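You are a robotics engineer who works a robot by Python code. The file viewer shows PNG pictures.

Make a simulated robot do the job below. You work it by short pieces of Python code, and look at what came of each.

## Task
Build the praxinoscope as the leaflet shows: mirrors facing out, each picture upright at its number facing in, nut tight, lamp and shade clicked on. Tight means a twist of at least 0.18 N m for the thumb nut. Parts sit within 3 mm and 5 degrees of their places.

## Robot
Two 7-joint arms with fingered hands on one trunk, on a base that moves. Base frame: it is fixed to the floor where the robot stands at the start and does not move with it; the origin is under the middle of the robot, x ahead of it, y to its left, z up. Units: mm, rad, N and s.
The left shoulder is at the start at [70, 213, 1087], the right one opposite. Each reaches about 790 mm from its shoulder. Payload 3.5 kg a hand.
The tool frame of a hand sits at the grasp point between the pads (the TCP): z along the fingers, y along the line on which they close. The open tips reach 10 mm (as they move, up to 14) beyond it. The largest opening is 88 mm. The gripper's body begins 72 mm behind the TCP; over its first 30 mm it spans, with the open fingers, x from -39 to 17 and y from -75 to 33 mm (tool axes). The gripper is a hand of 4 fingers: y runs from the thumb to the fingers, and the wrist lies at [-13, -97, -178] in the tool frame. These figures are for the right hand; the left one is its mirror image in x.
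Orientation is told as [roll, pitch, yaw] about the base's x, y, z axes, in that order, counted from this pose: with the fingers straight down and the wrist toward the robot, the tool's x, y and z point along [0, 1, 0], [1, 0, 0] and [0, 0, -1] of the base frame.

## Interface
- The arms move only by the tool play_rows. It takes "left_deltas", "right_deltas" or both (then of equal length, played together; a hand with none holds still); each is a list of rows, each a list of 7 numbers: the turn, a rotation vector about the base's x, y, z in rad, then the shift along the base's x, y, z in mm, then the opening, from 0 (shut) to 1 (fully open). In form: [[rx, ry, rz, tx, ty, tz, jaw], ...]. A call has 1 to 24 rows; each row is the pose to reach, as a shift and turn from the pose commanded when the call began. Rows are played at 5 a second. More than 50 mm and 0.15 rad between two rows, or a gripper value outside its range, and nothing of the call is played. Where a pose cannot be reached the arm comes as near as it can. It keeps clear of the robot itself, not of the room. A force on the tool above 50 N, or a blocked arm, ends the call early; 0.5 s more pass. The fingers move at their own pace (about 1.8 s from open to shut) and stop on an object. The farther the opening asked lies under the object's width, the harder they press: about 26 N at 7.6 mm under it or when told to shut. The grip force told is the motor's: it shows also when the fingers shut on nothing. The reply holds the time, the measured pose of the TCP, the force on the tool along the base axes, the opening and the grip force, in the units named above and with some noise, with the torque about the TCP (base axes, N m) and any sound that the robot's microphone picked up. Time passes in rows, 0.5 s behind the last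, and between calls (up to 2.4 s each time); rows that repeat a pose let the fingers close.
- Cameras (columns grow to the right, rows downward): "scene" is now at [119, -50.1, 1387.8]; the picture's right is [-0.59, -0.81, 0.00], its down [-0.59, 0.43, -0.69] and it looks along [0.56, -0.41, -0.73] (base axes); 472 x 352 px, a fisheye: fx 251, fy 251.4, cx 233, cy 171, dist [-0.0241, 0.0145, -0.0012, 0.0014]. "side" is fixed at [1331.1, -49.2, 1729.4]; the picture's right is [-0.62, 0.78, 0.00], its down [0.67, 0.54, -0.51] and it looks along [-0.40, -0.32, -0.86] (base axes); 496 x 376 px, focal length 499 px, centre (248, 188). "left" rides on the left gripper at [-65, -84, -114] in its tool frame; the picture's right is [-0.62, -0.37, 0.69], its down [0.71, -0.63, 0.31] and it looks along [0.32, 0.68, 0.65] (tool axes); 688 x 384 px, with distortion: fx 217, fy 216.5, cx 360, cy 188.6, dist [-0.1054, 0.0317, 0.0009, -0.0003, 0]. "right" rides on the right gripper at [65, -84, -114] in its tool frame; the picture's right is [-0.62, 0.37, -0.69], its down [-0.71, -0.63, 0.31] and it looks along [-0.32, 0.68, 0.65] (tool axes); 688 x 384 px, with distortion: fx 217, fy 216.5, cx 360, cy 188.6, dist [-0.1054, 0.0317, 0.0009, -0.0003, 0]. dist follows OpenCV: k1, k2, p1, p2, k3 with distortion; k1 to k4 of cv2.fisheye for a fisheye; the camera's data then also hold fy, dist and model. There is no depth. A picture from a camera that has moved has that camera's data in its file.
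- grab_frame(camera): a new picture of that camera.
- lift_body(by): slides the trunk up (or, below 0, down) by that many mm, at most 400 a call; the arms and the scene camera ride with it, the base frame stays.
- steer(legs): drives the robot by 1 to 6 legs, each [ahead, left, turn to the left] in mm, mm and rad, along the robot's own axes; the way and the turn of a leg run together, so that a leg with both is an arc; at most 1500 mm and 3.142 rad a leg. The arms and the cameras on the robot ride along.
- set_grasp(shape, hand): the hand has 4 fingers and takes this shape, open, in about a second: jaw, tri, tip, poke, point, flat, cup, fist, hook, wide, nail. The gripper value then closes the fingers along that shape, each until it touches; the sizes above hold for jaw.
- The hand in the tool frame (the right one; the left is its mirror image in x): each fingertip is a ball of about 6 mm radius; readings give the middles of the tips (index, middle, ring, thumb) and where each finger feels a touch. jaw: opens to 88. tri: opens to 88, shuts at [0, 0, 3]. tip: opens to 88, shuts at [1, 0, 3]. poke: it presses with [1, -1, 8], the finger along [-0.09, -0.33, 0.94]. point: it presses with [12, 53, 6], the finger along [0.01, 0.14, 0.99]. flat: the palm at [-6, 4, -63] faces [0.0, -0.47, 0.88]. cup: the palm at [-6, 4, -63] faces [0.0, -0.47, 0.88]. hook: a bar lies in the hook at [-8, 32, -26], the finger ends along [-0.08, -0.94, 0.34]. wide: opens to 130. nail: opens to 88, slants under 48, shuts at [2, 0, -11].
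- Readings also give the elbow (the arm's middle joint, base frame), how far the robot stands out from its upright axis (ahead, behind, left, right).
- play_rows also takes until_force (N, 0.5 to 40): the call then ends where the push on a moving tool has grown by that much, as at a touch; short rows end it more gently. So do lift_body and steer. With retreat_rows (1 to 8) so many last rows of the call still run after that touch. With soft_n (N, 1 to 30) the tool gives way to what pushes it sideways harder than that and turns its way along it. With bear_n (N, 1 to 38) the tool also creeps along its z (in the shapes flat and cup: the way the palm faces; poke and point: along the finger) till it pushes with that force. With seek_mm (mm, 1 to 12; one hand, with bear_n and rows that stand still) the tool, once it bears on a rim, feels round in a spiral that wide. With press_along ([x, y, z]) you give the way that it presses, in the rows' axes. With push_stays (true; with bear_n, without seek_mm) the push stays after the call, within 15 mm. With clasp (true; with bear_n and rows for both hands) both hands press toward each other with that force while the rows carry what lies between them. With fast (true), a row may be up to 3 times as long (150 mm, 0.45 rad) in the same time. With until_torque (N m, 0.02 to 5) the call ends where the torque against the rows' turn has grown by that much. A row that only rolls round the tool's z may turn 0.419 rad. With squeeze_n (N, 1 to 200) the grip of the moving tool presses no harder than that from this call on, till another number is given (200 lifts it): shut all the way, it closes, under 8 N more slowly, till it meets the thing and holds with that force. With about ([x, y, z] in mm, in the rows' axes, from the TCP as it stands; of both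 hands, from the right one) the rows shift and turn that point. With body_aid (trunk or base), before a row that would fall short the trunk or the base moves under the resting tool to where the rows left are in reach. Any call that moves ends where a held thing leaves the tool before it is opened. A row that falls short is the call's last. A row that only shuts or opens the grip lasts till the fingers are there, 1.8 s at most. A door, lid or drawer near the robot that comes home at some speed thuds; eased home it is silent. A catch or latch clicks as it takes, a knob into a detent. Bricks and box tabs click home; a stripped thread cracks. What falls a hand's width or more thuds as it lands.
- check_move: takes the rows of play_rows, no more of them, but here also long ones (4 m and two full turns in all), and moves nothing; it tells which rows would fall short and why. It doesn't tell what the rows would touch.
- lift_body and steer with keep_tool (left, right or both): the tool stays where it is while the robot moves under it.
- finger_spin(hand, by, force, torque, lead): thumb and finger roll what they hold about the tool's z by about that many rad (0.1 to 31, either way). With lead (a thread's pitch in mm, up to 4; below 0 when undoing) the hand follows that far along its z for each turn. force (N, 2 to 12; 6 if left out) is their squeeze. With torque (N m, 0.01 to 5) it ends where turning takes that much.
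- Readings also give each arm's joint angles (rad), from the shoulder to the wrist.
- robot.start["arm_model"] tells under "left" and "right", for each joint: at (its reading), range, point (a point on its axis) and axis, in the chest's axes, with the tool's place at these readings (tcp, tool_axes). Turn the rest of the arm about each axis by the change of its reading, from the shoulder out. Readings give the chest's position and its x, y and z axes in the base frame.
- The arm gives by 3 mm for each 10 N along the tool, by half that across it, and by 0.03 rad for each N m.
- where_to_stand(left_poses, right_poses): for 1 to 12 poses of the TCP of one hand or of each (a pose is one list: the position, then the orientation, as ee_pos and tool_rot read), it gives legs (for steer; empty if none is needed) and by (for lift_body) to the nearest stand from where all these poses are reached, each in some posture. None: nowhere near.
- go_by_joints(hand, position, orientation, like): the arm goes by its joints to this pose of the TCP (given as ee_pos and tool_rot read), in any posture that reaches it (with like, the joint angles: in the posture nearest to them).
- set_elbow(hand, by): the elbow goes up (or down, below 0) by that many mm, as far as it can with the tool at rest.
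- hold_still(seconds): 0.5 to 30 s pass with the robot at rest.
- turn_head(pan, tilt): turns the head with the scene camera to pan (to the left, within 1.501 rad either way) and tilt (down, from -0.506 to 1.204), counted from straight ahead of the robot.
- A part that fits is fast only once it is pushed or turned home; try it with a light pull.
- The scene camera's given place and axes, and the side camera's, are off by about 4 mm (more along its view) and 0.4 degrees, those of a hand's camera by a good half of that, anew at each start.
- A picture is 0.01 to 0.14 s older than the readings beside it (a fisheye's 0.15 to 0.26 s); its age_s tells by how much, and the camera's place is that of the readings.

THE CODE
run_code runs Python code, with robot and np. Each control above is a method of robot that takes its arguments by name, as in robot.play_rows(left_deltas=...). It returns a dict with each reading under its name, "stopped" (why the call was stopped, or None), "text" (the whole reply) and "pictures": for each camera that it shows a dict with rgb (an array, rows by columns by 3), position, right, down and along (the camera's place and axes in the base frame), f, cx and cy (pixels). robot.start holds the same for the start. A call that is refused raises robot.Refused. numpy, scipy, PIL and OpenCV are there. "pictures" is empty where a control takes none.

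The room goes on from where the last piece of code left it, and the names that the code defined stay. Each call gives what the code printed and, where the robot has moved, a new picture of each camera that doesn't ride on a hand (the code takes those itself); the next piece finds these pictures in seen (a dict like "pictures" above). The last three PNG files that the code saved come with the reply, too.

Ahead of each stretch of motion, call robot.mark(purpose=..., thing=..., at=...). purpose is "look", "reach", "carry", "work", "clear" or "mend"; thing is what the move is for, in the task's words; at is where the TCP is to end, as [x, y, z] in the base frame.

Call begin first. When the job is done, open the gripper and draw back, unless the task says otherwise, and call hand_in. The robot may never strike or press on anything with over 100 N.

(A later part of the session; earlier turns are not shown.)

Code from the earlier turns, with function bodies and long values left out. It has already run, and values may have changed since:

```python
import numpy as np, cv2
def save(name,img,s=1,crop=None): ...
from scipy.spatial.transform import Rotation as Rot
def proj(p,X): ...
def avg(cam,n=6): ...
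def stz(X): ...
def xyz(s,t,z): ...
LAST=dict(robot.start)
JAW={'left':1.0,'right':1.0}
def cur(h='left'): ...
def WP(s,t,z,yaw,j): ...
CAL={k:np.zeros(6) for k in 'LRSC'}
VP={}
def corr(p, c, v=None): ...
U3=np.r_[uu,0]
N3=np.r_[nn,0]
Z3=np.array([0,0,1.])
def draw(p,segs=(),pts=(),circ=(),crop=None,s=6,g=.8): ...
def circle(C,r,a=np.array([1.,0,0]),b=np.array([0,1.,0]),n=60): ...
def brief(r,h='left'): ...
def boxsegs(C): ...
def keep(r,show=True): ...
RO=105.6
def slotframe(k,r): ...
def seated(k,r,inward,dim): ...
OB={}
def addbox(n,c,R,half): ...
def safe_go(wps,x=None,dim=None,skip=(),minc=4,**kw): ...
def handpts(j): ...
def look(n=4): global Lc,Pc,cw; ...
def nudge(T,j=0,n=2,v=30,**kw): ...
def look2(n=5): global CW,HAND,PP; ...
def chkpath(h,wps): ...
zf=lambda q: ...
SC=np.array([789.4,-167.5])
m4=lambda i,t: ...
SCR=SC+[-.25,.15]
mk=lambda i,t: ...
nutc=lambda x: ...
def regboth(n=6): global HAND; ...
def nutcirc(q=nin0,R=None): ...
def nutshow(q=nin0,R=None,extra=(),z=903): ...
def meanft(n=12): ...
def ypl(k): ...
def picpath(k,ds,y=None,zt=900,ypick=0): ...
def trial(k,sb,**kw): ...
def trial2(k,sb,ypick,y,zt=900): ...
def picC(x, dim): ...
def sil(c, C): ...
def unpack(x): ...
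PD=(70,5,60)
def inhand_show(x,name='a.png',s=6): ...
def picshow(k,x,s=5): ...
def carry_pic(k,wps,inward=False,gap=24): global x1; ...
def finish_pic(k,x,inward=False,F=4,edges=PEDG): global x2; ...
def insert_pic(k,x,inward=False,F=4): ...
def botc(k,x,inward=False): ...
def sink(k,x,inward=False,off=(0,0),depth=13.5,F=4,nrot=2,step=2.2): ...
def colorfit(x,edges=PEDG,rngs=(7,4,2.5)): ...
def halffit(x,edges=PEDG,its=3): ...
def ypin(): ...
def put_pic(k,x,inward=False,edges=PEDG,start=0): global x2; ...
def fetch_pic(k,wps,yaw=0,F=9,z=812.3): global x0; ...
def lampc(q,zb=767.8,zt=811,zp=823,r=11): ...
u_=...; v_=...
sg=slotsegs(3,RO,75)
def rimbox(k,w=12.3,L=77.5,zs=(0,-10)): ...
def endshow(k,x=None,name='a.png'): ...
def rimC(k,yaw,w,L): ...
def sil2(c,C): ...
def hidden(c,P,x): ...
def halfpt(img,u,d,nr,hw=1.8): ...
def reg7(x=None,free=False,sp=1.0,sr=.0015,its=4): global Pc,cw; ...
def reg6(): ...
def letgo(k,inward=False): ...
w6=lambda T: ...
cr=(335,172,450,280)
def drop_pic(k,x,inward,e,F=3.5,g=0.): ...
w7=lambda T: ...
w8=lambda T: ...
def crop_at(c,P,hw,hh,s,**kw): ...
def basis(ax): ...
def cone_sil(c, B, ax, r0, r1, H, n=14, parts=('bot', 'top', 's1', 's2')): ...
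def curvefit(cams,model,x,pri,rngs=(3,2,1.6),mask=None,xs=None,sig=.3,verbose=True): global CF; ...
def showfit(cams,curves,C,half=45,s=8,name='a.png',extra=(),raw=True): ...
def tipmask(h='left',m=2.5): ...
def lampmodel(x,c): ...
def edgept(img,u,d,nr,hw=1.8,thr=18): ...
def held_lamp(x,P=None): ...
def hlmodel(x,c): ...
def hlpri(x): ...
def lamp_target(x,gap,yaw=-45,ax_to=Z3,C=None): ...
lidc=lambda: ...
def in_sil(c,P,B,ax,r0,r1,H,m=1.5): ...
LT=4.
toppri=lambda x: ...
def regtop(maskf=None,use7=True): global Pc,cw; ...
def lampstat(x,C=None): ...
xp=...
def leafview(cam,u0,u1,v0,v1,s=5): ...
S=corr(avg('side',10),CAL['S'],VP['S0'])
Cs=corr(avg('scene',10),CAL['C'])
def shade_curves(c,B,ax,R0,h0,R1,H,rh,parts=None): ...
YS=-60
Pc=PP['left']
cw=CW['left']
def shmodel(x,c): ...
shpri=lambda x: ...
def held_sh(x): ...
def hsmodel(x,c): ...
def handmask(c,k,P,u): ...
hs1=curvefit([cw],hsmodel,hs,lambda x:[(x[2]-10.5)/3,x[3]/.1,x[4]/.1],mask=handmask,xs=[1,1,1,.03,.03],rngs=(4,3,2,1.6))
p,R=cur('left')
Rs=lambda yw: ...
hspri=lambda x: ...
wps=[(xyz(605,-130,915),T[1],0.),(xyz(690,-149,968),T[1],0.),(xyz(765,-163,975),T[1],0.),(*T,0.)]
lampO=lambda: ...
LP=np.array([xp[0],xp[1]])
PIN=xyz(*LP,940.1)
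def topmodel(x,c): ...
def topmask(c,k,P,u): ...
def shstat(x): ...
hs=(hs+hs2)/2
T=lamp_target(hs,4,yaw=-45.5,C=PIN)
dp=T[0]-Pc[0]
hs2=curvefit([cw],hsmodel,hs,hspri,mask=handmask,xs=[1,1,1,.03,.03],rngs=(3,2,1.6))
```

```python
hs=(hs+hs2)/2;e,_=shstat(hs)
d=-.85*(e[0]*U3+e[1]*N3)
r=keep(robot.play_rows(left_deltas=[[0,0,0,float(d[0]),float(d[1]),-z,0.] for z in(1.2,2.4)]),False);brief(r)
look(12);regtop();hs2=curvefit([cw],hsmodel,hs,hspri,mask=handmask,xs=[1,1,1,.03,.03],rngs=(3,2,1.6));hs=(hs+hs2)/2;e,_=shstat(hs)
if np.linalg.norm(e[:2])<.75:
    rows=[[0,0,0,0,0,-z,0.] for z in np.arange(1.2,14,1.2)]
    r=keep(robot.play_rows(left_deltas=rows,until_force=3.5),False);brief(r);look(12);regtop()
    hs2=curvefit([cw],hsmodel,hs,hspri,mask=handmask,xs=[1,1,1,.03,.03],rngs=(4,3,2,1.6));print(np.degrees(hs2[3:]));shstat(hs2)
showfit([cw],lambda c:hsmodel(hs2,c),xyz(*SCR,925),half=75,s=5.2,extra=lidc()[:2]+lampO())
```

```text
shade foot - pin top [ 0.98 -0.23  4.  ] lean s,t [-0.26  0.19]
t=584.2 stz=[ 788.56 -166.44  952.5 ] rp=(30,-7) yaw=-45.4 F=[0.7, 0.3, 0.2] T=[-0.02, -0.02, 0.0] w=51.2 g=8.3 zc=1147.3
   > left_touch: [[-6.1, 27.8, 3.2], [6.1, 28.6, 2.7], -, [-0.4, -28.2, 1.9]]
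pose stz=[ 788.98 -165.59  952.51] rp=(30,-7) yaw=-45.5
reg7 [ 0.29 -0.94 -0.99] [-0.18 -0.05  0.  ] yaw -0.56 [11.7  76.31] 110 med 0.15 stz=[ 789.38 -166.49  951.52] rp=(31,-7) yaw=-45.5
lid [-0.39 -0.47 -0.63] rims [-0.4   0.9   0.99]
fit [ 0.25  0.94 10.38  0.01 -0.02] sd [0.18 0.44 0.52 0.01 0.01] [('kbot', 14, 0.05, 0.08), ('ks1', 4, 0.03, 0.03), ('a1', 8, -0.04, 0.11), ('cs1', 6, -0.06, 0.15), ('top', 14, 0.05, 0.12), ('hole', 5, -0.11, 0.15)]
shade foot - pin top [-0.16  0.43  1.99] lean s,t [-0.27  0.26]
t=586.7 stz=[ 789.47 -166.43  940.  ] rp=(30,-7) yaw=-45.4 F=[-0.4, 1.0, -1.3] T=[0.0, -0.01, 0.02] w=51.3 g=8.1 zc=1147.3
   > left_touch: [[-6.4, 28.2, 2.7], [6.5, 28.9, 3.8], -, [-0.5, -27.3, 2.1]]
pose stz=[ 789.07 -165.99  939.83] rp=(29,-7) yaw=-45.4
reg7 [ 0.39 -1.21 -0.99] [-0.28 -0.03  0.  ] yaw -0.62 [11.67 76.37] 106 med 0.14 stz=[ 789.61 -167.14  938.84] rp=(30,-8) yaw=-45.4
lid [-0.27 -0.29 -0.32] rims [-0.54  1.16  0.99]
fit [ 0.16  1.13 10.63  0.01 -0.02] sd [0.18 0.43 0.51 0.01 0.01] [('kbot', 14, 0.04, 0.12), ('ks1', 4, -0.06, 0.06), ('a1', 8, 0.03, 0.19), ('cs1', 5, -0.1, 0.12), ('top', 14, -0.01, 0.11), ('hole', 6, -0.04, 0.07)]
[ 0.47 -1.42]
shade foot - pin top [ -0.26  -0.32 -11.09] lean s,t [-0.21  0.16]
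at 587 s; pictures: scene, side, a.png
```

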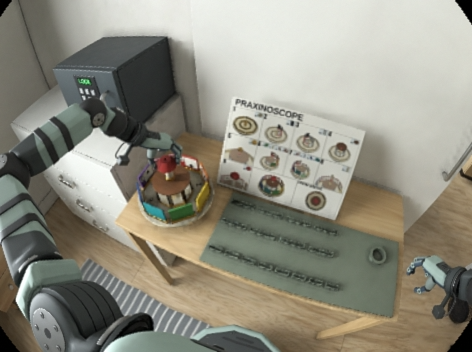

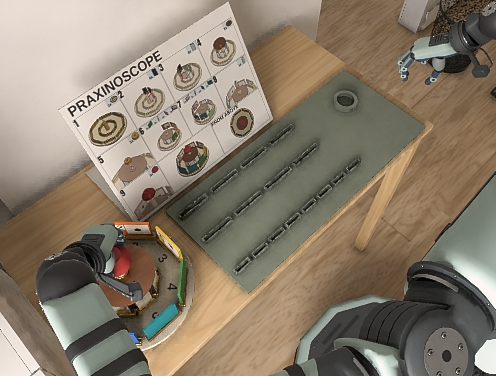

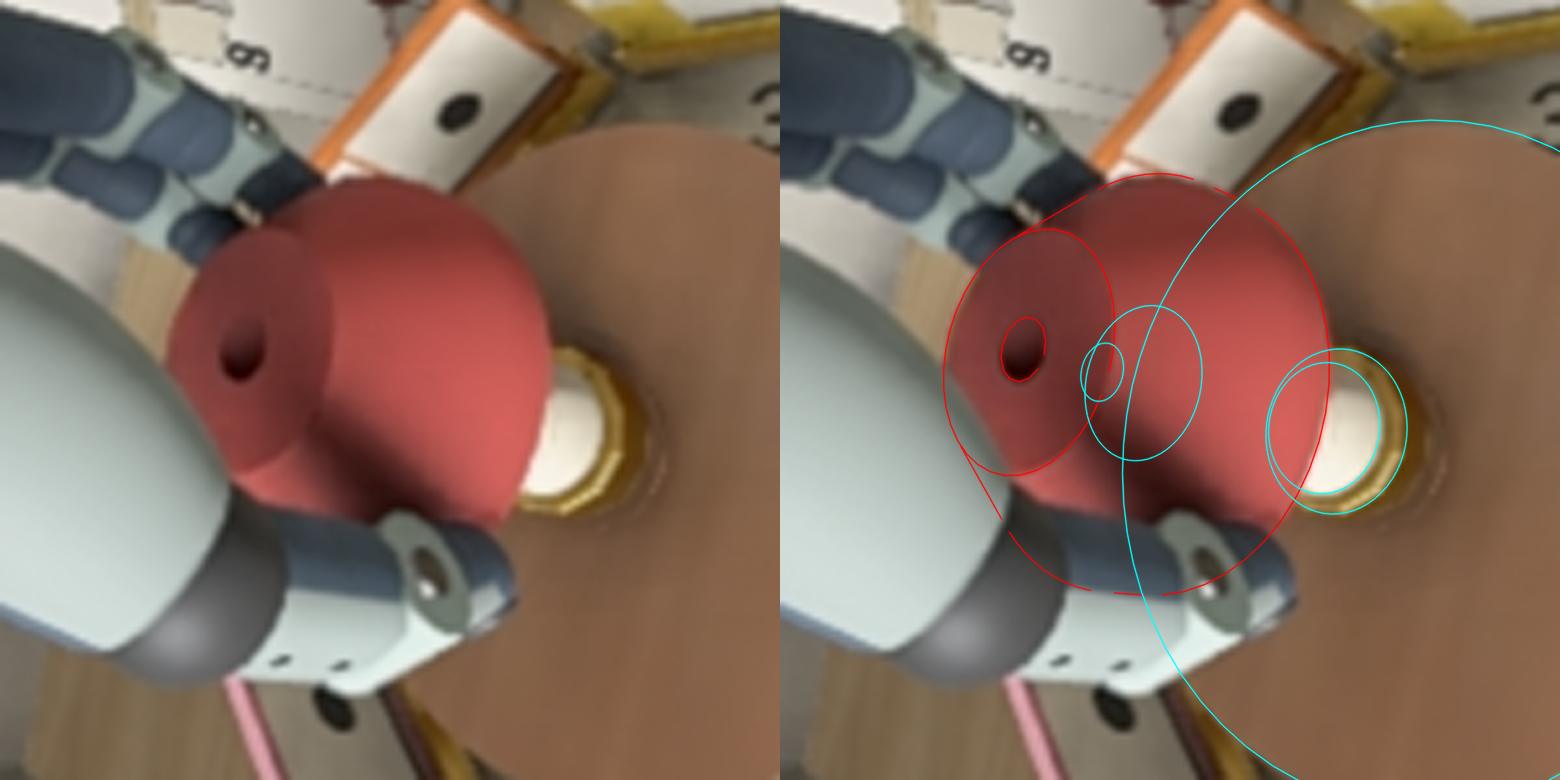

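```python
hs=(hs*2+hs2)/3
rows=[[0,0,0,0,0,-z,0.] for z in np.arange(1.2,19.5,1.2)]
r=keep(robot.play_rows(left_deltas=rows,until_force=3.5),False);brief(r);look(12);regtop()
hs2=curvefit([cw],hsmodel,hs,hspri,mask=handmask,xs=[1,1,1,.03,.03],rngs=(4,3,2,1.6));print(np.degrees(hs2[3:]));shstat(hs2)
showfit([cw],lambda c:hsmodel(hs2,c),xyz(*SCR,925),half=75,s=5.2,extra=lidc()[:2]+lampO())
```

```text
STOPPED: stopped in row 12 (left hand): the force on the tool changed by as much as was asked; the commanded pose now lies on the row's line, as far along as the tool got
t=589.6 stz=[ 787.87 -167.33  928.5 ] rp=(30,-7) yaw=-45.4 F=[1.2, -0.1, 0.6] T=[0.0, 0.02, -0.01] w=51.3 g=8.0 zc=1147.3
   > left_touch: [[-5.6, 28.2, 3.4], [6.2, 28.9, 2.1], -, [-0.1, -28.3, 2.3]]
   > heard: snap
   > stopped in row 12 (left hand): the force on the tool changed by as much as was asked; the commanded pose now lies on the row's line, as far along as the tool got
pose stz=[ 789.55 -167.5   928.62] rp=(30,-8) yaw=-45.4
reg7 [ 0.15 -0.23 -1.21] [ 0.07 -0.01 -0.01] yaw -0.42 [11.68 76.34] 106 med 0.13 stz=[ 789.72 -167.7   927.41] rp=(30,-8) yaw=-45.4
lid [ 0.09 -1.39 -0.05] rims [-0.18  0.21  1.21]
fit [ 0.07  0.92 10.47 -0.   -0.03] sd [0.19 0.46 0.55 0.01 0.01] [('kbot', 13, 0.01, 0.11), ('ks1', 4, 0.07, 0.12), ('a1', 8, -0.01, 0.13), ('cs1', 6, -0.06, 0.1), ('top', 14, 0.06, 0.11), ('hole', 4, -0.25, 0.25)]
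[-0.   -1.69]
shade foot - pin top [ -0.05  -0.57 -22.39] lean s,t [0.3  0.32]
at 590 s; pictures: scene, side, a.png
```

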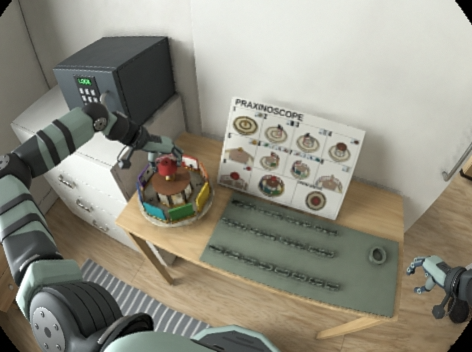

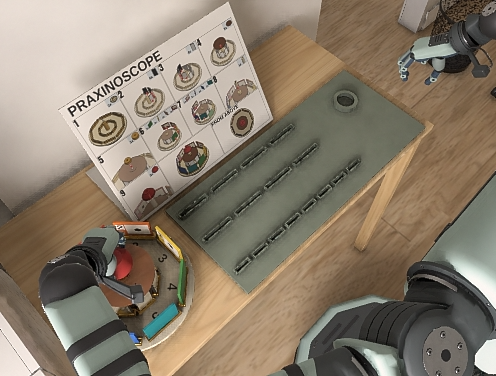

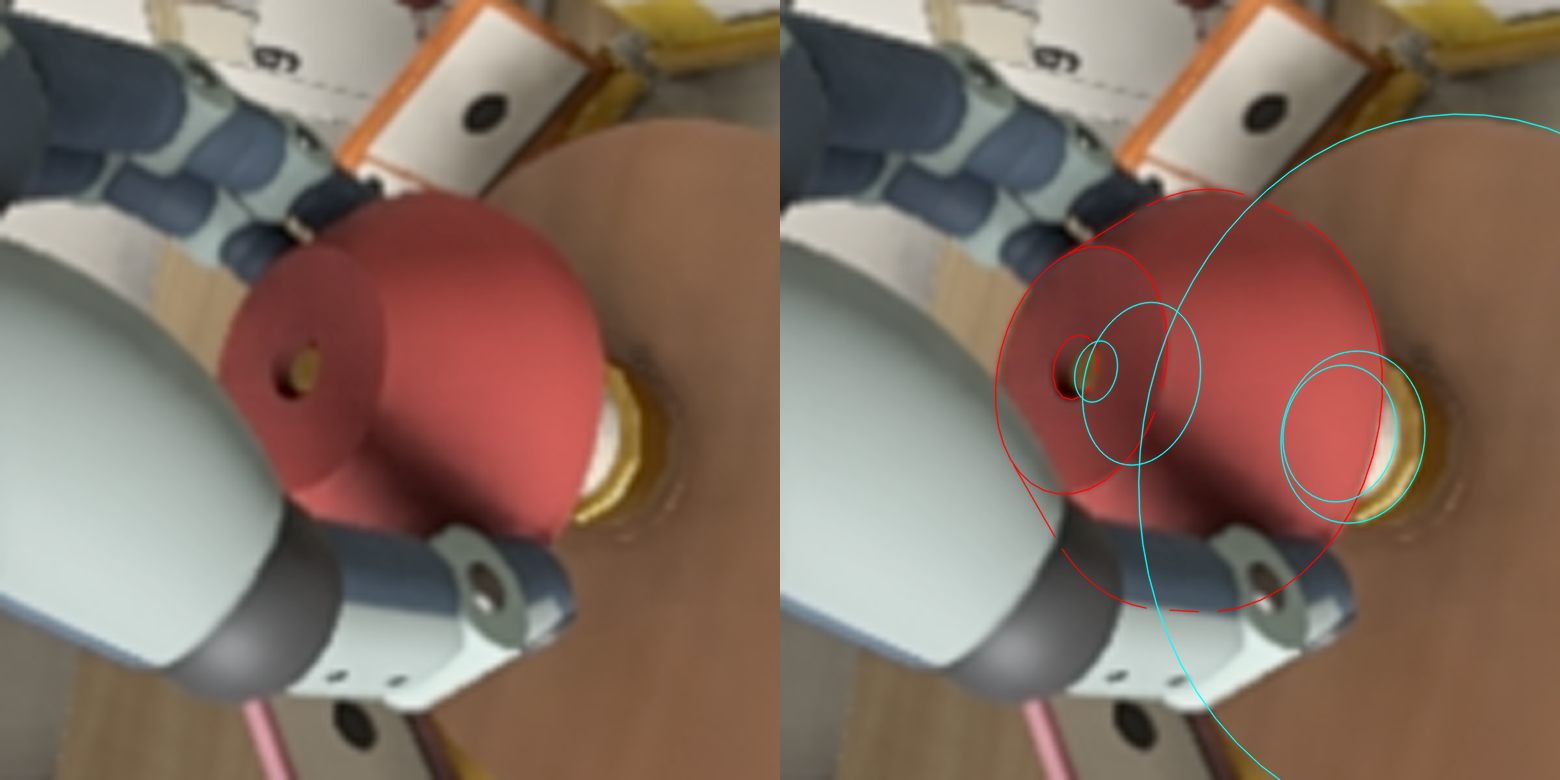

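```python
robot.mark(purpose='work',thing='shade',at=list(map(float,cur('left')[0])))
rows=[[0,0,0,0,0,-.6*(i+1),0.] for i in range(9)]
r=keep(robot.play_rows(left_deltas=rows,until_force=5),False);brief(r);look(8);regtop()
hs2=curvefit([cw],hsmodel,hs2,hspri,mask=handmask,xs=[1,1,1,.03,.03],rngs=(3,2,1.6));e1,_=shstat(hs2);I1=cw
if r['stopped'] and 'heard' not in r:
    rows=[[0,0,0,0,0,.35*(i+1),0.] for i in range(6)]+[[0,0,0,0,0,2.1,0.]]*2
    r=keep(robot.play_rows(left_deltas=rows,until_force=4),False);brief(r);look(8);regtop()
    hs3=curvefit([cw],hsmodel,hs2,hspri,mask=handmask,xs=[1,1,1,.03,.03],rngs=(3,2,1.6));e2,_=shstat(hs3)
save('a.png',np.hstack([crop_at(I1,PIN-10*Z3,55,45,7),crop_at(cw,PIN-10*Z3,55,45,7)]))
```

```text
STOPPED: stopped in row 9 (left hand): the force on the tool changed by as much as was asked; the commanded pose now lies on the row's line, as far along as the tool got
t=591.9 stz=[ 787.54 -167.17  928.1 ] rp=(31,-10) yaw=-45.5 F=[1.9, -1.3, 1.3] T=[-0.01, 0.0, 0.02] w=51.0 g=8.0 zc=1147.3
   > left_touch: [[-6.6, 28.1, 3.0], [5.7, 28.7, 2.4], -, [0.3, -28.3, 2.1]]
   > stopped in row 9 (left hand): the force on the tool changed by as much as was asked; the commanded pose now lies on the row's line, as far along as the tool got
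pose stz=[ 787.99 -166.13  928.14] rp=(31,-10) yaw=-45.5
reg7 [ 0.61 -0.98 -0.66] [-0.18 -0.27  0.01] yaw -0.75 [11.82 76.38] 96 med 0.15 stz=[ 788.71 -167.04  927.47] rp=(31,-10) yaw=-45.5
lid [-1.24 -0.15 -0.15] rims [-0.72  0.9   0.66]
fit [ 0.32  0.79 10.11  0.01 -0.03] sd [0.19 0.46 0.54 0.01 0.01] [('kbot', 14, 0.03, 0.1), ('ks1', 4, 0.05, 0.1), ('a1', 8, -0.03, 0.09), ('cs1', 6, -0.03, 0.17), ('top', 14, 0.03, 0.05), ('hole', 3, -0.1, 0.1)]
shade foot - pin top [ -0.34  -0.33 -22.23] lean s,t [0.15 0.28]
t=593.6 stz=[ 787.74 -167.14  928.6 ] rp=(30,-11) yaw=-45.4 F=[0.8, -1.1, -1.3] T=[0.0, 0.02, 0.0] w=51.0 g=8.1 zc=1147.3
   > left_mean force: [0.66, -1.2, -1.87]
   > left_touch: [[-6.0, 28.3, 2.2], [6.4, 28.8, 2.5], -, [-0.1, -28.3, 2.4]]
   > right_mean force: [-0.11, 0.73, 0.21]
pose stz=[ 788.35 -166.81  928.92] rp=(30,-10) yaw=-45.5
reg7 [ 1.04 -0.9  -0.81] [-0.15 -0.12 -0.01] yaw -0.57 [11.69 76.35] 104 med 0.11 stz=[ 789.49 -167.58  928.11] rp=(30,-10) yaw=-45.5
lid [-1.05 -0.87  0.09] rims [-1.14  0.77  0.81]
fit [ 0.14  0.82 10.58  0.   -0.03] sd [0.19 0.45 0.53 0.01 0.01] [('kbot', 14, 0.03, 0.09), ('ks1', 4, 0.04, 0.08), ('a1', 8, -0.06, 0.17), ('cs1', 6, -0.05, 0.19), ('top', 15, 0.06, 0.12), ('hole', 4, -0.16, 0.16)]
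shade foot - pin top [ -0.07  -0.43 -22.12] lean s,t [0.41 0.28]
at 594 s; pictures: scene, side, a.png
```

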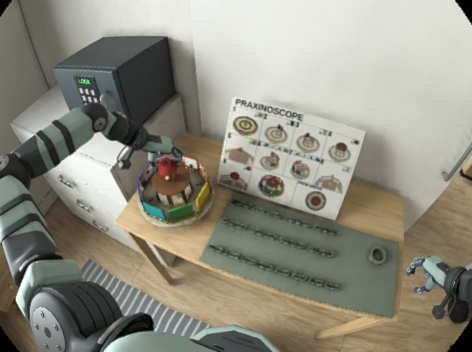

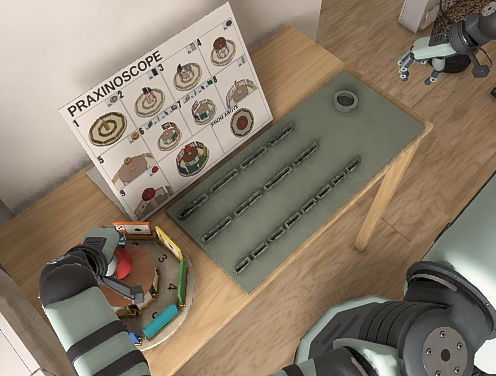

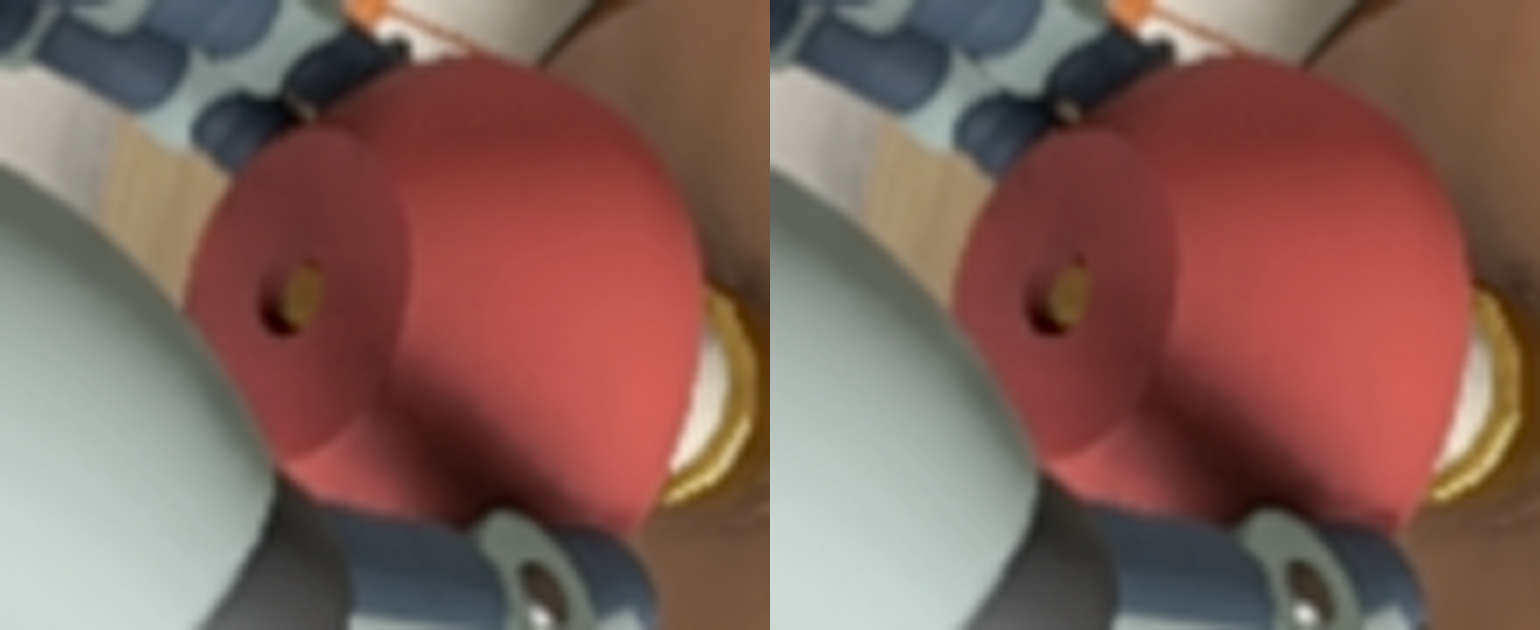

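```python
robot.mark(purpose='clear',thing='shade',at=list(map(float,cur()[0]+[0,0,70])))
rows=[[0,0,0,0,0,-.6,0.],[0,0,0,0,0,-.6,.84]]+[[0,0,0,0,0,float(z),.84] for z in(7,24,45,62,70)]
r=keep(robot.play_rows(left_deltas=rows),False);JAW['left']=.84;brief(r)
look(14);PP['left']=Pc
hs=np.array([0,0,Pc[0][2]-918.,0,0]);regtop()
hsF=curvefit([cw],hsmodel,np.r_[Pc[1].T@(xyz(*LP,918)-Pc[0]),hs2[3:]],lambda x:[(x[2]-(Pc[0][2]-918))/3,x[3]/.1,x[4]/.1],mask=tipmask(),xs=[1,1,1,.03,.03],rngs=(3,2,1.6));shstat(hsF)
sg=sum([boxsegs(seated(k,RO,False,PD)) for k in range(1,9)],[])
u_,v_=np.round(proj(cw,xyz(*SC,850))).astype(int);cr=(u_-125,max(0,v_-125),u_+125,min(384,v_+125))
save('a.png',draw(cw,crop=cr,s=5));save('b.png',draw(cw,sg,crop=cr,s=5))
```

```text
t=596.4 stz=[ 788.36 -166.46  999.3 ] rp=(32,-11) yaw=-45.6 F=[-0.3, -0.2, 0.3] T=[-0.01, 0.02, 0.01] w=74.0 g=0.0 zc=1147.3
pose stz=[ 787.8  -166.29  999.4 ] rp=(31,-12) yaw=-45.5
reg7 [ 0.46 -0.62 -0.92] [-0.16 -0.19  0.  ] yaw -0.61 [11.72 76.32] 120 med 0.14 stz=[ 788.34 -166.85  998.48] rp=(32,-12) yaw=-45.5
lid [-0.82 -0.46 -0.02] rims [-0.53  0.56  0.92]
Traceback (most recent call last):
  File "code252", line 6, in <module>
    hsF=curvefit([cw],hsmodel,np.r_[Pc[1].T@(xyz(*LP,918)-Pc[0]),hs2[3:]],lambda x:[(x[2]-(Pc[0][2]-918))/3,x[3]/.1,x[4]/.1],mask=tipmask(),xs=[1,1,1,.03,.03],rngs=(3,2,1.6));shstat(hsF)
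KeyError: 'cs1'
at 596 s; pictures: scene, side
```

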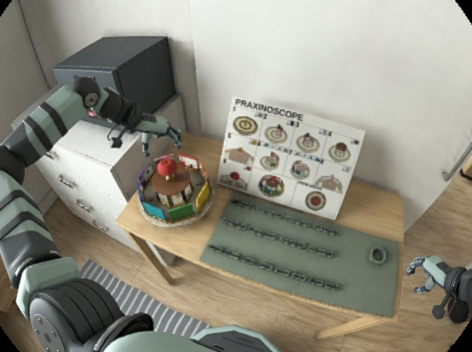

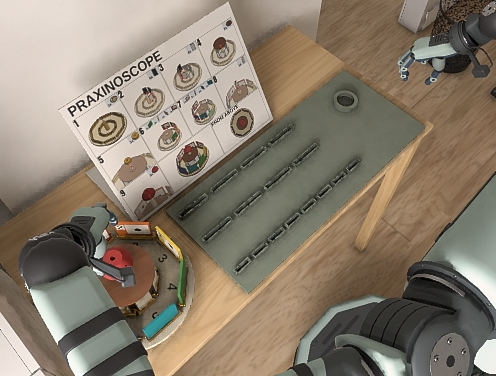

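```python
def hsmodel2(x,c):
    m=hsmodel(x,c);m.pop('cs1',0);m.pop('cs2',0);return m
hsF=curvefit([cw],hsmodel2,np.r_[Pc[1].T@(xyz(*LP,918)-Pc[0]),hs2[3:]],lambda x:[(x[2]-(Pc[0][2]-918))/3,x[3]/.1,x[4]/.1],mask=tipmask(),xs=[1,1,1,.03,.03],rngs=(3,2,1.6));shstat(hsF)
sg=sum([boxsegs(seated(k,RO,False,PD)) for k in range(1,9)],[])
u_,v_=np.round(proj(cw,xyz(*SC,850))).astype(int);cr=(u_-115,max(0,v_-115),u_+115,min(384,v_+115))
save('a.png',draw(cw,crop=cr,s=5.5));save('b.png',draw(cw,sg,crop=cr,s=5.5))
```

```text
fit [-1.54 -1.01 80.34  0.01 -0.03] sd [0.18 0.21 0.44 0.01 0.01] [('kbot', 20, -0.02, 0.07), ('ks1', 4, 0.05, 0.05), ('ks2', 4, -0.01, 0.01), ('a1', 9, 0.01, 0.06), ('a2', 9, -0.03, 0.05), ('top', 32, 0.0, 0.14), ('hole', 14, -0.08, 0.17)]
shade foot - pin top [  0.08   0.24 -21.42] lean s,t [-0.13  0.31]
at 596 s; pictures: a.png, b.png
```

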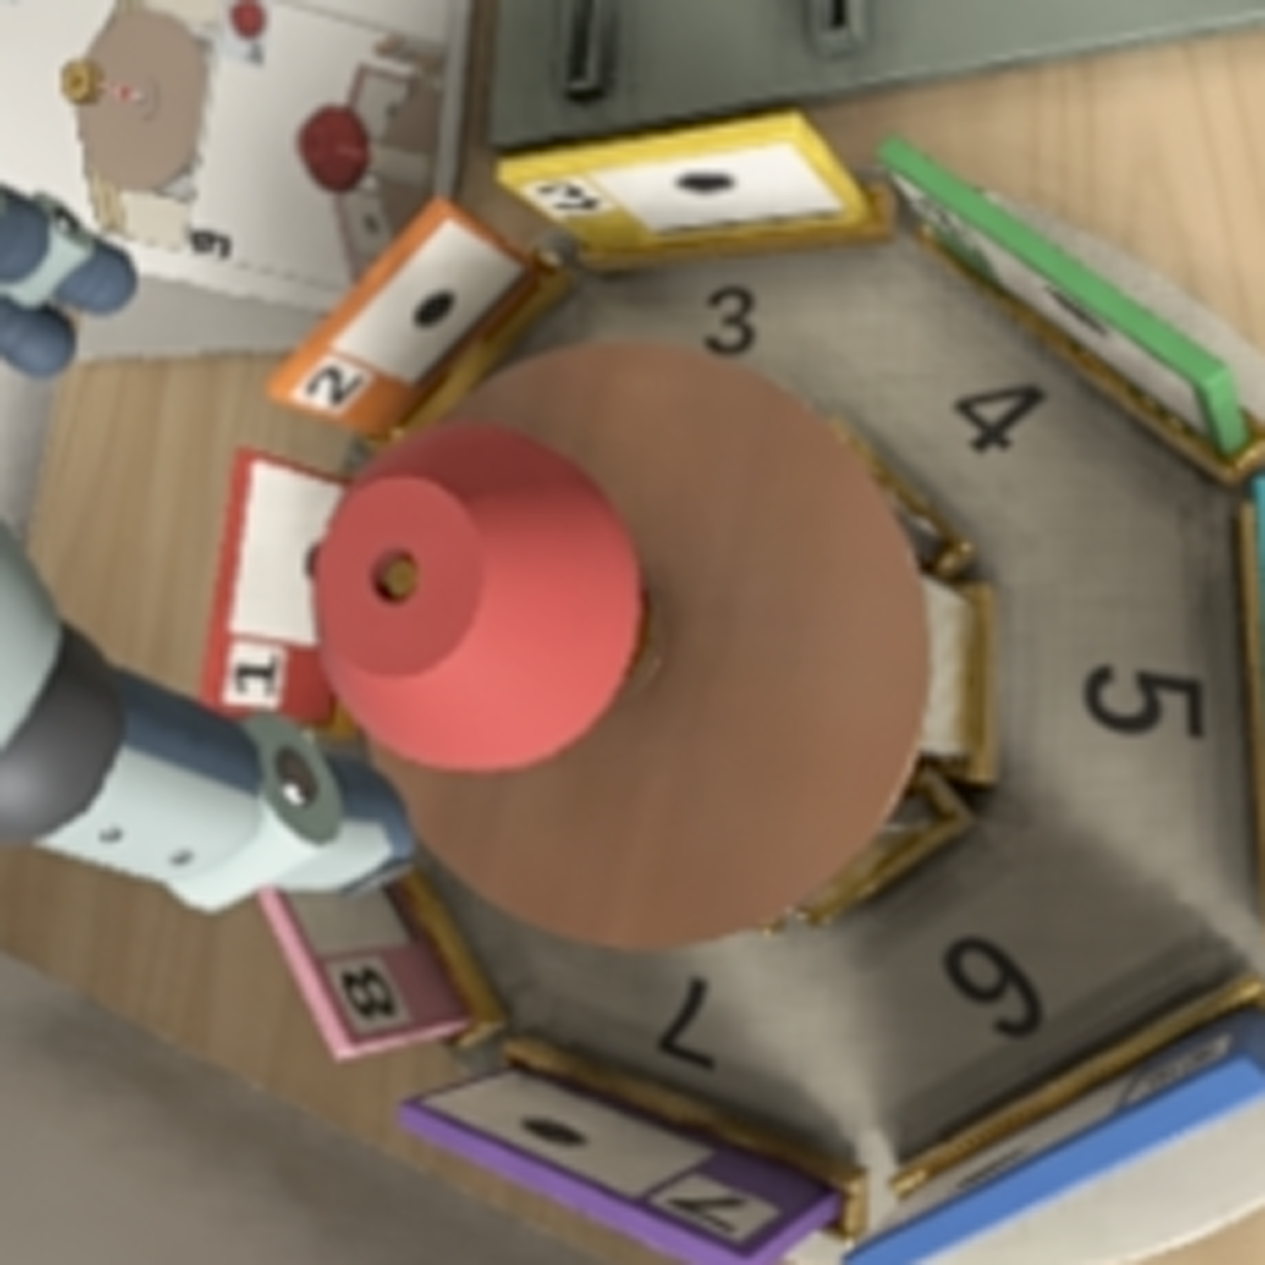

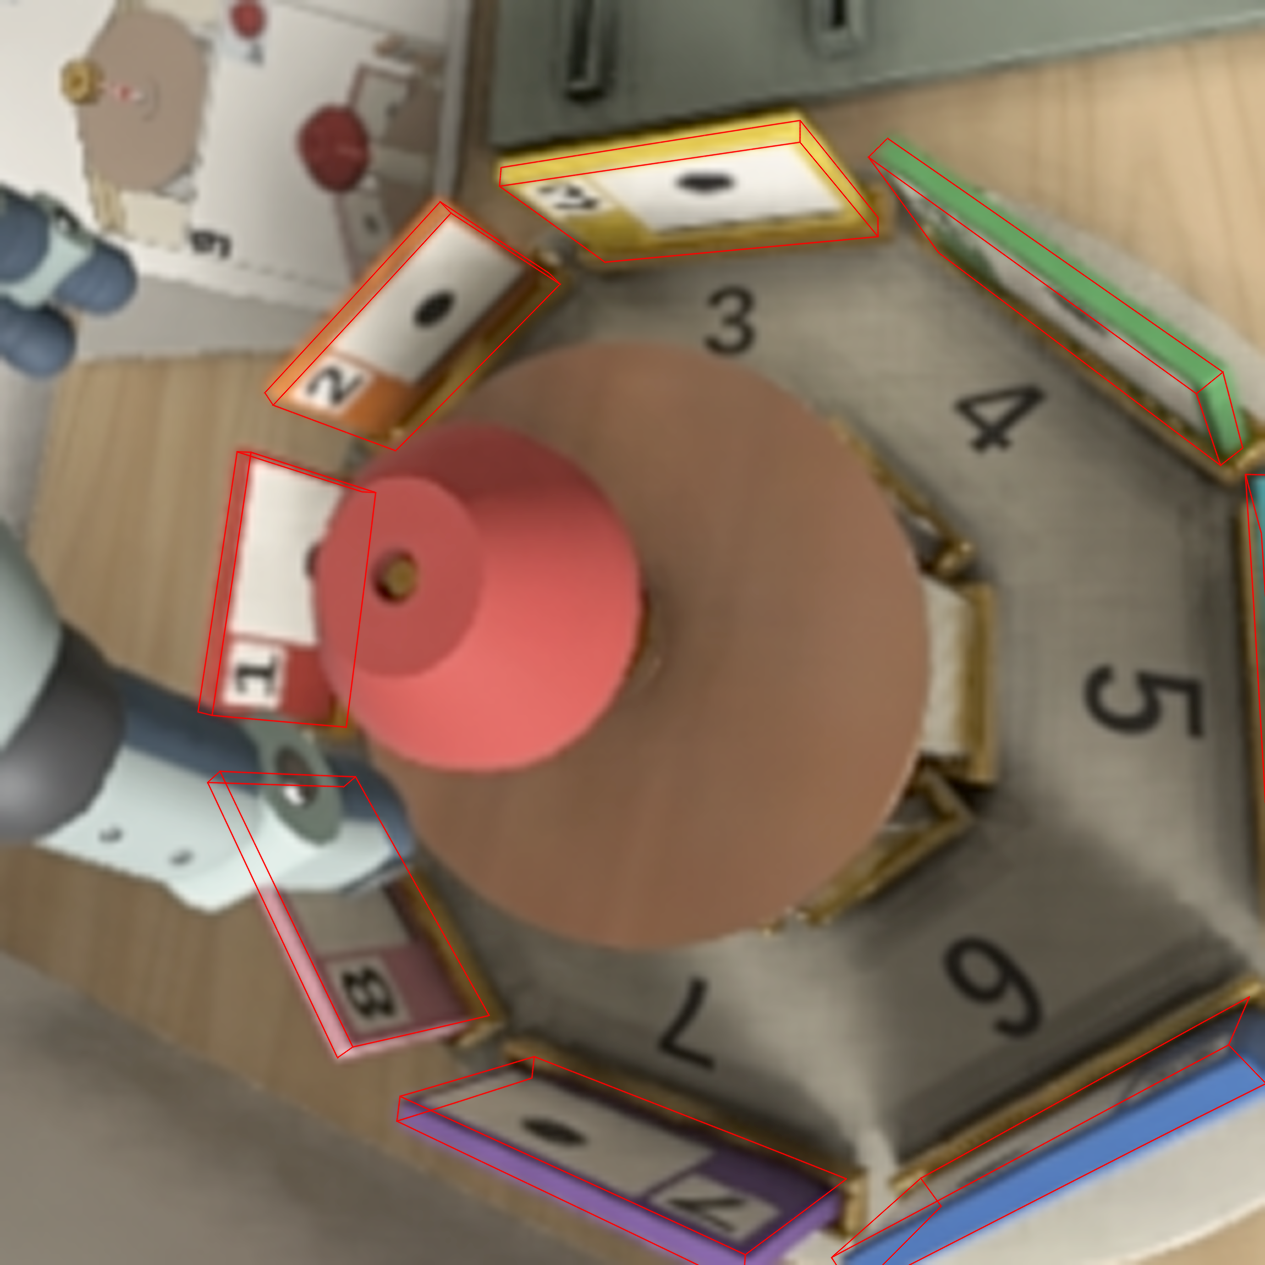

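```python
CF_last=cw
addbox('shade',xyz(*LP,931),np.eye(3),np.array([29,29,13.]))
wps=[WP(740,-105,1012,-52,.84),WP(600,-20,1005,-62,.84),WP(520,20,990,-68,.84)]
print(chkpath('left',wps));print(stz(LAST['left_elbow']))
robot.mark(purpose='clear',thing='praxinoscope',at=list(map(float,wps[-1][0])))
safe_go(wps);print(stz(LAST['left_elbow']))
look(12);S=corr(avg('side',12),CAL['S'],VP['S0']);Cs=corr(avg('scene',12),CAL['C'])
sg=sum([boxsegs(seated(k,RO,False,PD)) for k in range(1,9)],[])
u_,v_=np.round(proj(S,xyz(*SC,850))).astype(int);cr=(u_-78,v_-78,u_+78,v_+78)
save('a.png',np.hstack([draw(S,crop=cr,s=5),draw(S,sg,crop=cr,s=5)]))
save('b.png',draw(cw,s=2.2))
save('c.png',crop_at(Cs,xyz(*SC,850),55,50,10))
```

```text
(8, 'left hand would fall short: row 8 (row 8: joint 4 at its end (1 is at the shoulder); short by 32.0 mm and 0.035 rad; the last pose is in reach with the trunk moved by -100.0 mm; with body_aid the robot looks for a place from which the rows are in reach)\nleft fingertips at the last pose, as now bent (base frame): [[934.0, -213.0, 986.0], [938.0, -227.0, 987.0], [989.0, -228.0, 1037.0], [1020.0, -198.0, 988.0]]')
[ 893.95  163.36 1211.7 ]
clearance [('shade', 47.1), ('lpin', 62.7), ('lamp', 65.4), ('screw', 101.8)]
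CHECK 10 left hand would fall short: row 9, 10 (row 9: joint 4 at its end (1 is at the shoulder); short by 21.0 mm and 0.017 rad; the last pose is in reach with the trunk moved by -100.0 mm; with body_aid the robot looks for a place from which the rows are in reach)
Traceback (most recent call last):
  File "code254", line 6, in <module>
    safe_go(wps);print(stz(LAST['left_elbow']))
    ~~~~~~~^^^^^
  File "code42", line 34, in safe_go
    return go(wps,**kw)
  File "code21", line 52, in go
    if not dry: raise RuntimeError('path falls short')
                ^^^^^^^^^^^^^^^^^^^^^^^^^^^^^^^^^^^^^^
RuntimeError: path falls short
at 596 s; pictures: scene, side
```

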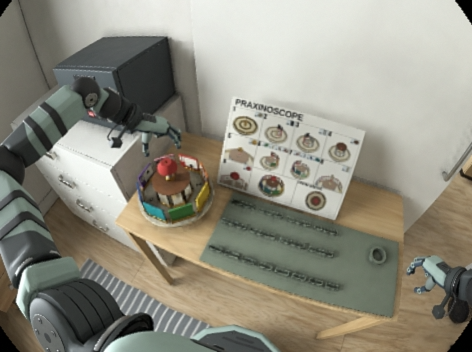

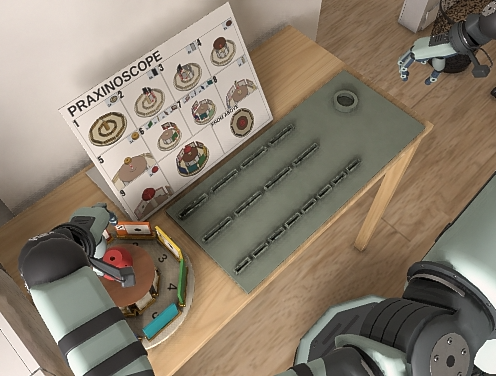

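```python
wps=[WP(730,-135,1010,-50,.84),WP(600,-100,1005,-58,.84),WP(490,-85,990,-65,.84)]
t=chkpath('left',wps);print(t)
robot.mark(purpose='clear',thing='praxinoscope',at=list(map(float,wps[-1][0])))
safe_go(wps);print(stz(LAST['left_elbow']))
look(12);S=corr(avg('side',12),CAL['S'],VP['S0']);Cs=corr(avg('scene',12),CAL['C'])
sg=sum([boxsegs(seated(k,RO,False,PD)) for k in range(1,9)],[])
u_,v_=np.round(proj(S,xyz(*SC,850))).astype(int);cr=(u_-78,v_-78,u_+78,v_+78)
save('a.png',np.hstack([draw(S,crop=cr,s=5),draw(S,sg,crop=cr,s=5)]))
save('b.png',draw(cw,s=2.2))
save('c.png',crop_at(Cs,xyz(*SC,850),55,50,10))
```

```text
(7, 'every row is in reach\nleft fingertips at the last pose, as now bent (base frame): [[892.0, -316.0, 986.0], [896.0, -330.0, 987.0], [947.0, -328.0, 1037.0], [977.0, -296.0, 988.0]]')
clearance [('shade', 47.1), ('lpin', 62.0), ('lamp', 64.4), ('screw', 100.9)]
t=598.7 stz=[488.54 -84.49 988.2 ] rp=(-1,2) yaw=-65.1 F=[-0.1, -0.2, -0.1] T=[0.0, 0.01, 0.0] w=74.1 g=0.0 zc=1146.8
[ 819.8    73.15 1249.4 ]
pose stz=[489.3  -83.48 987.85] rp=(-1,-0) yaw=-65.1
at 599 s; pictures: scene, side, a.png, b.png, c.png
```

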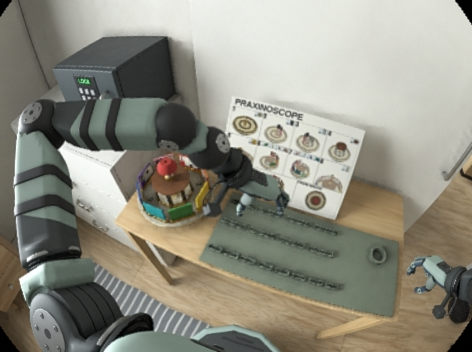

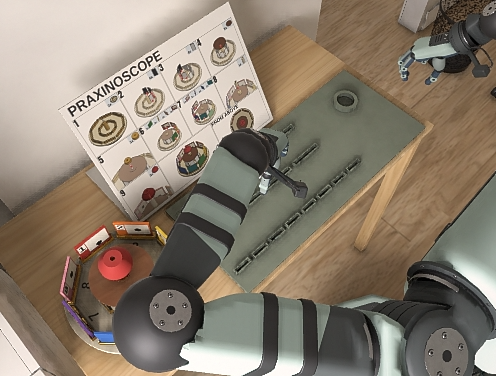

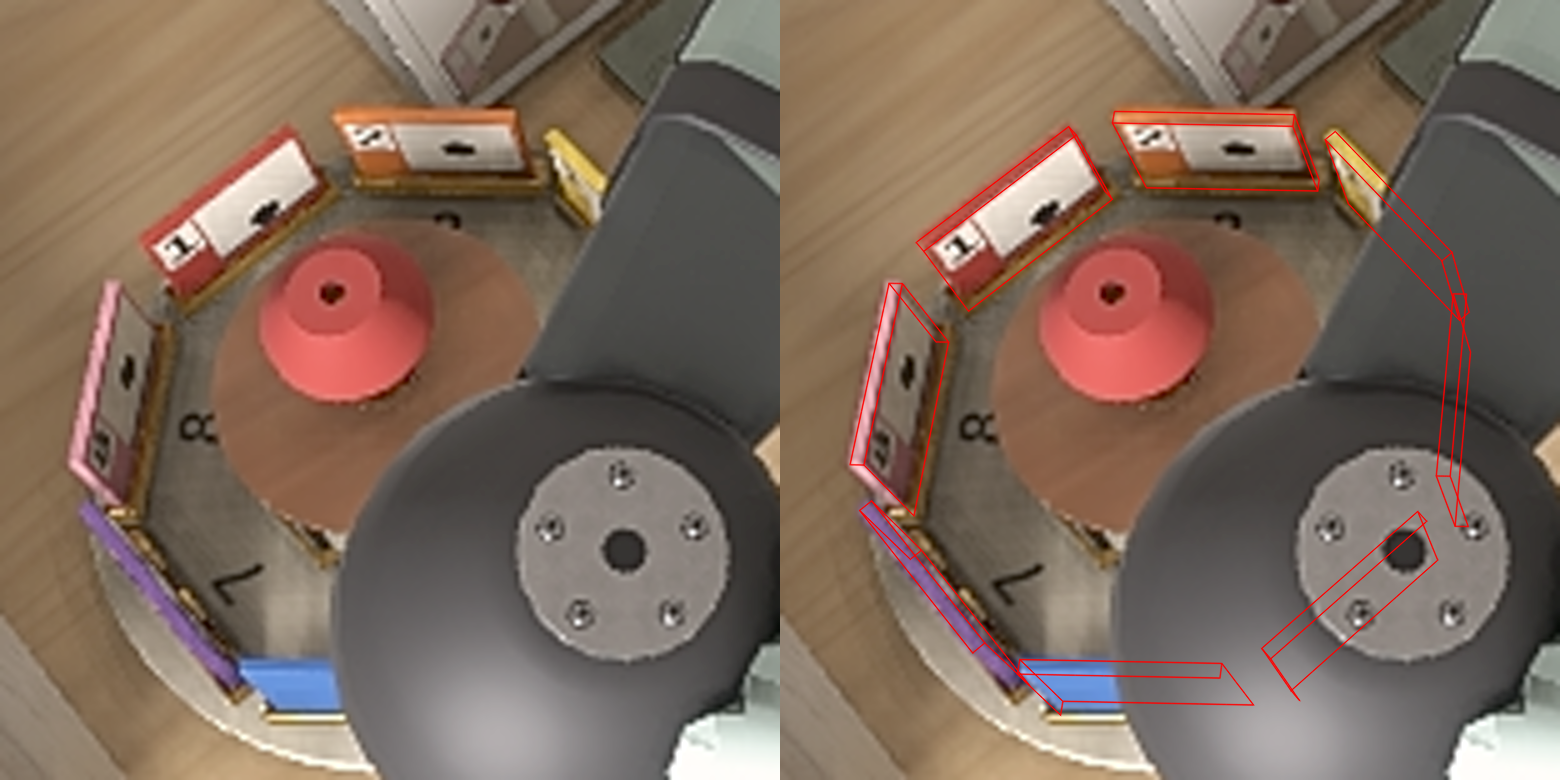

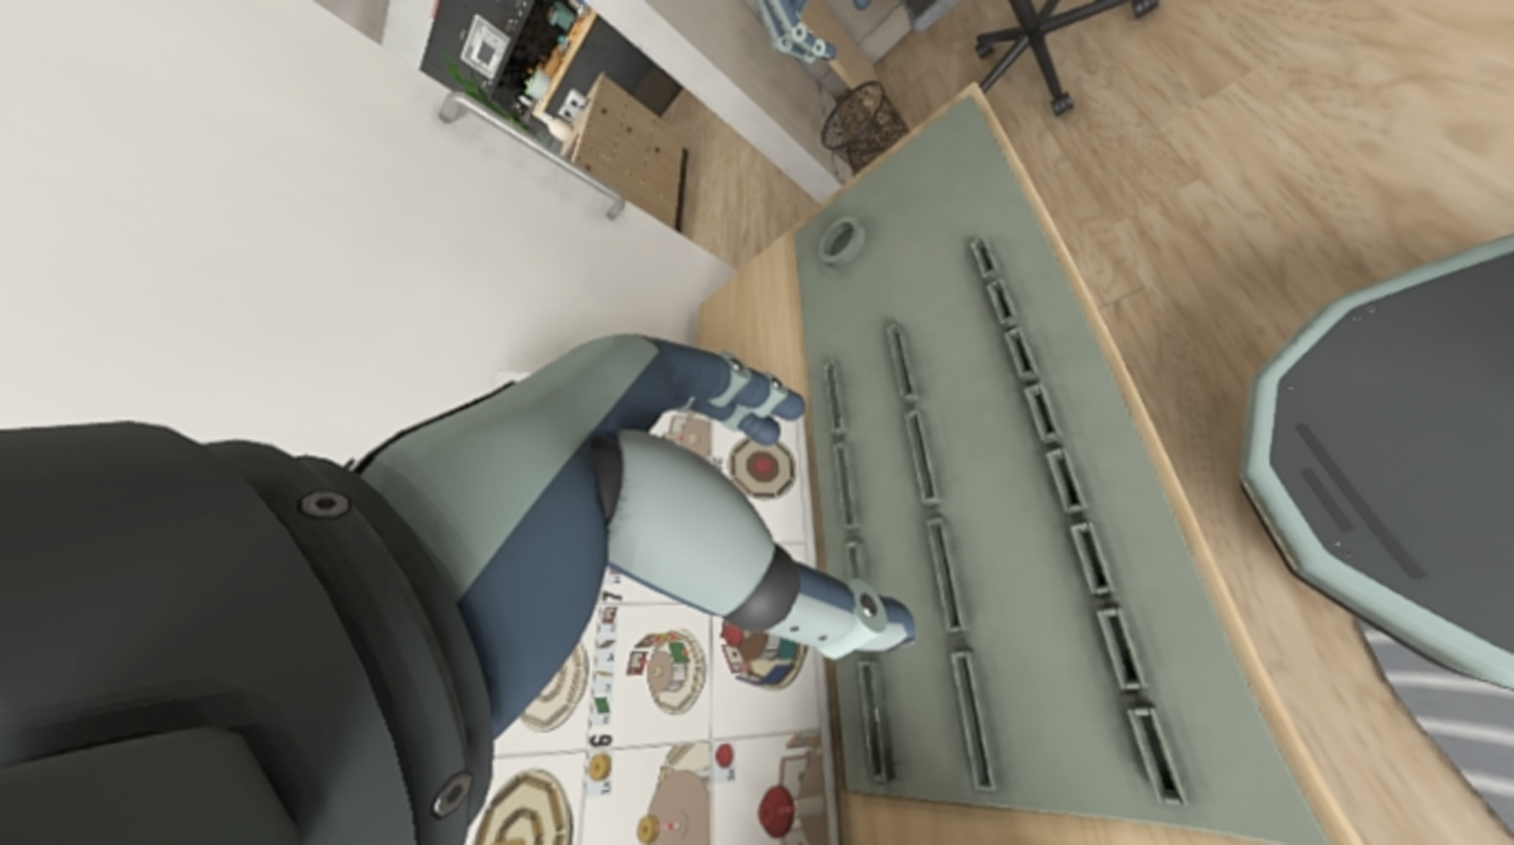

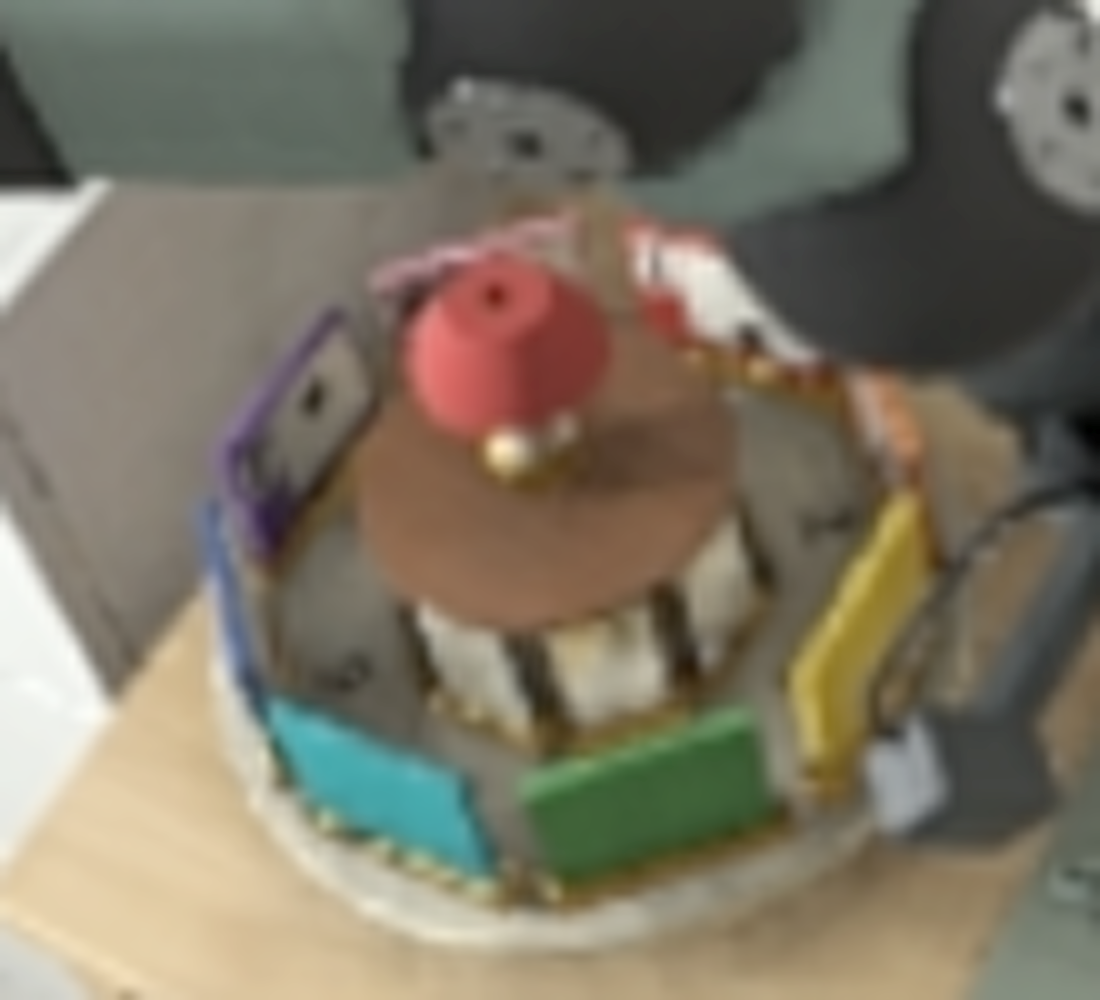

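```python
c=CF_last
for k in range(1,9):
    C0=seated(k,RO,False,PD);c_,o_=slotframe(k,RO);a_=np.cross(o_,Z3);foot=c_-10*Z3
    def CC(x):
        R=Rot.from_rotvec(x[3]*a_+x[4]*o_).as_matrix();return {n:foot+R@(P-foot)+x[0]*a_+x[1]*o_+x[2]*Z3 for n,P in C0.items()}
    edges=[(a,b) for a,b in sil2(c,C0) if 'T' in(a[0],b[0])]
    def mod(x,cam):
        C=CC(x);m={}
        for a,b in edges:
            if a[0]!='T':a,b=b,a
            f=np.linspace(.1,.9,12) if b[0]=='T' else np.linspace(.08,.7,10)
            m[a+b]=C[a]+f[:,None]*(C[b]-C[a])
        return m
    def msk(cam,n,P,u):return not(4<u[0]<683 and 4<u[1]<379) or in_sil(cam,P,xyz(*LP,918),Z3,29,20,26,3) or (k in(1,8) and u[0]<proj(cam,xyz(*SC,850))[0]-38 and abs(u[1]-proj(cam,xyz(*SC,850))[1]-28)<22)
    x=curvefit([c],mod,np.zeros(5),lambda x:[x[0]/1.5,x[1]/1.2,x[2]/3,x[3]/.06,x[4]/.03],mask=msk,xs=[1,1,1,.03,.03],verbose=False)
    print(k,'along,out,up mm',x[:3].round(1),'lean, roll deg',np.degrees(x[3:]).round(1),sum(len(e[2]) for e in CF))
u_,v_=np.round(proj(c,xyz(*SC,850))).astype(int)
save('a.png',draw(c,sum([boxsegs(seated(k,RO,False,PD)) for k in(4,5,6)],[]),crop=(u_+20,v_-110,u_+165,v_+145),s=4.5))
```

```text
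1 along,out,up mm [-1.4 -0.3 -2.7] lean, roll deg [ 3.7 -0.8] 27
2 along,out,up mm [ 0.7  0.5 -2.2] lean, roll deg [-2.6 -0.3] 42
3 along,out,up mm [-0.1  0.9  0.2] lean, roll deg [-0.7 -0.2] 44
4 along,out,up mm [ 0.1  0.9 -0.8] lean, roll deg [-0.6 -0.1] 44
5 along,out,up mm [ 0.1  1.1 -1.9] lean, roll deg [-0.1 -0.2] 56
6 along,out,up mm [-0.9  1.3 -0. ] lean, roll deg [ 0.7 -0.1] 44
7 along,out,up mm [ 0.5  0.6 -1.2] lean, roll deg [-0.6 -0.1] 44
8 along,out,up mm [ 1.6 -0.2  0.6] lean, roll deg [-0.4  0.4] 15
at 599 s; pictures: a.png
```

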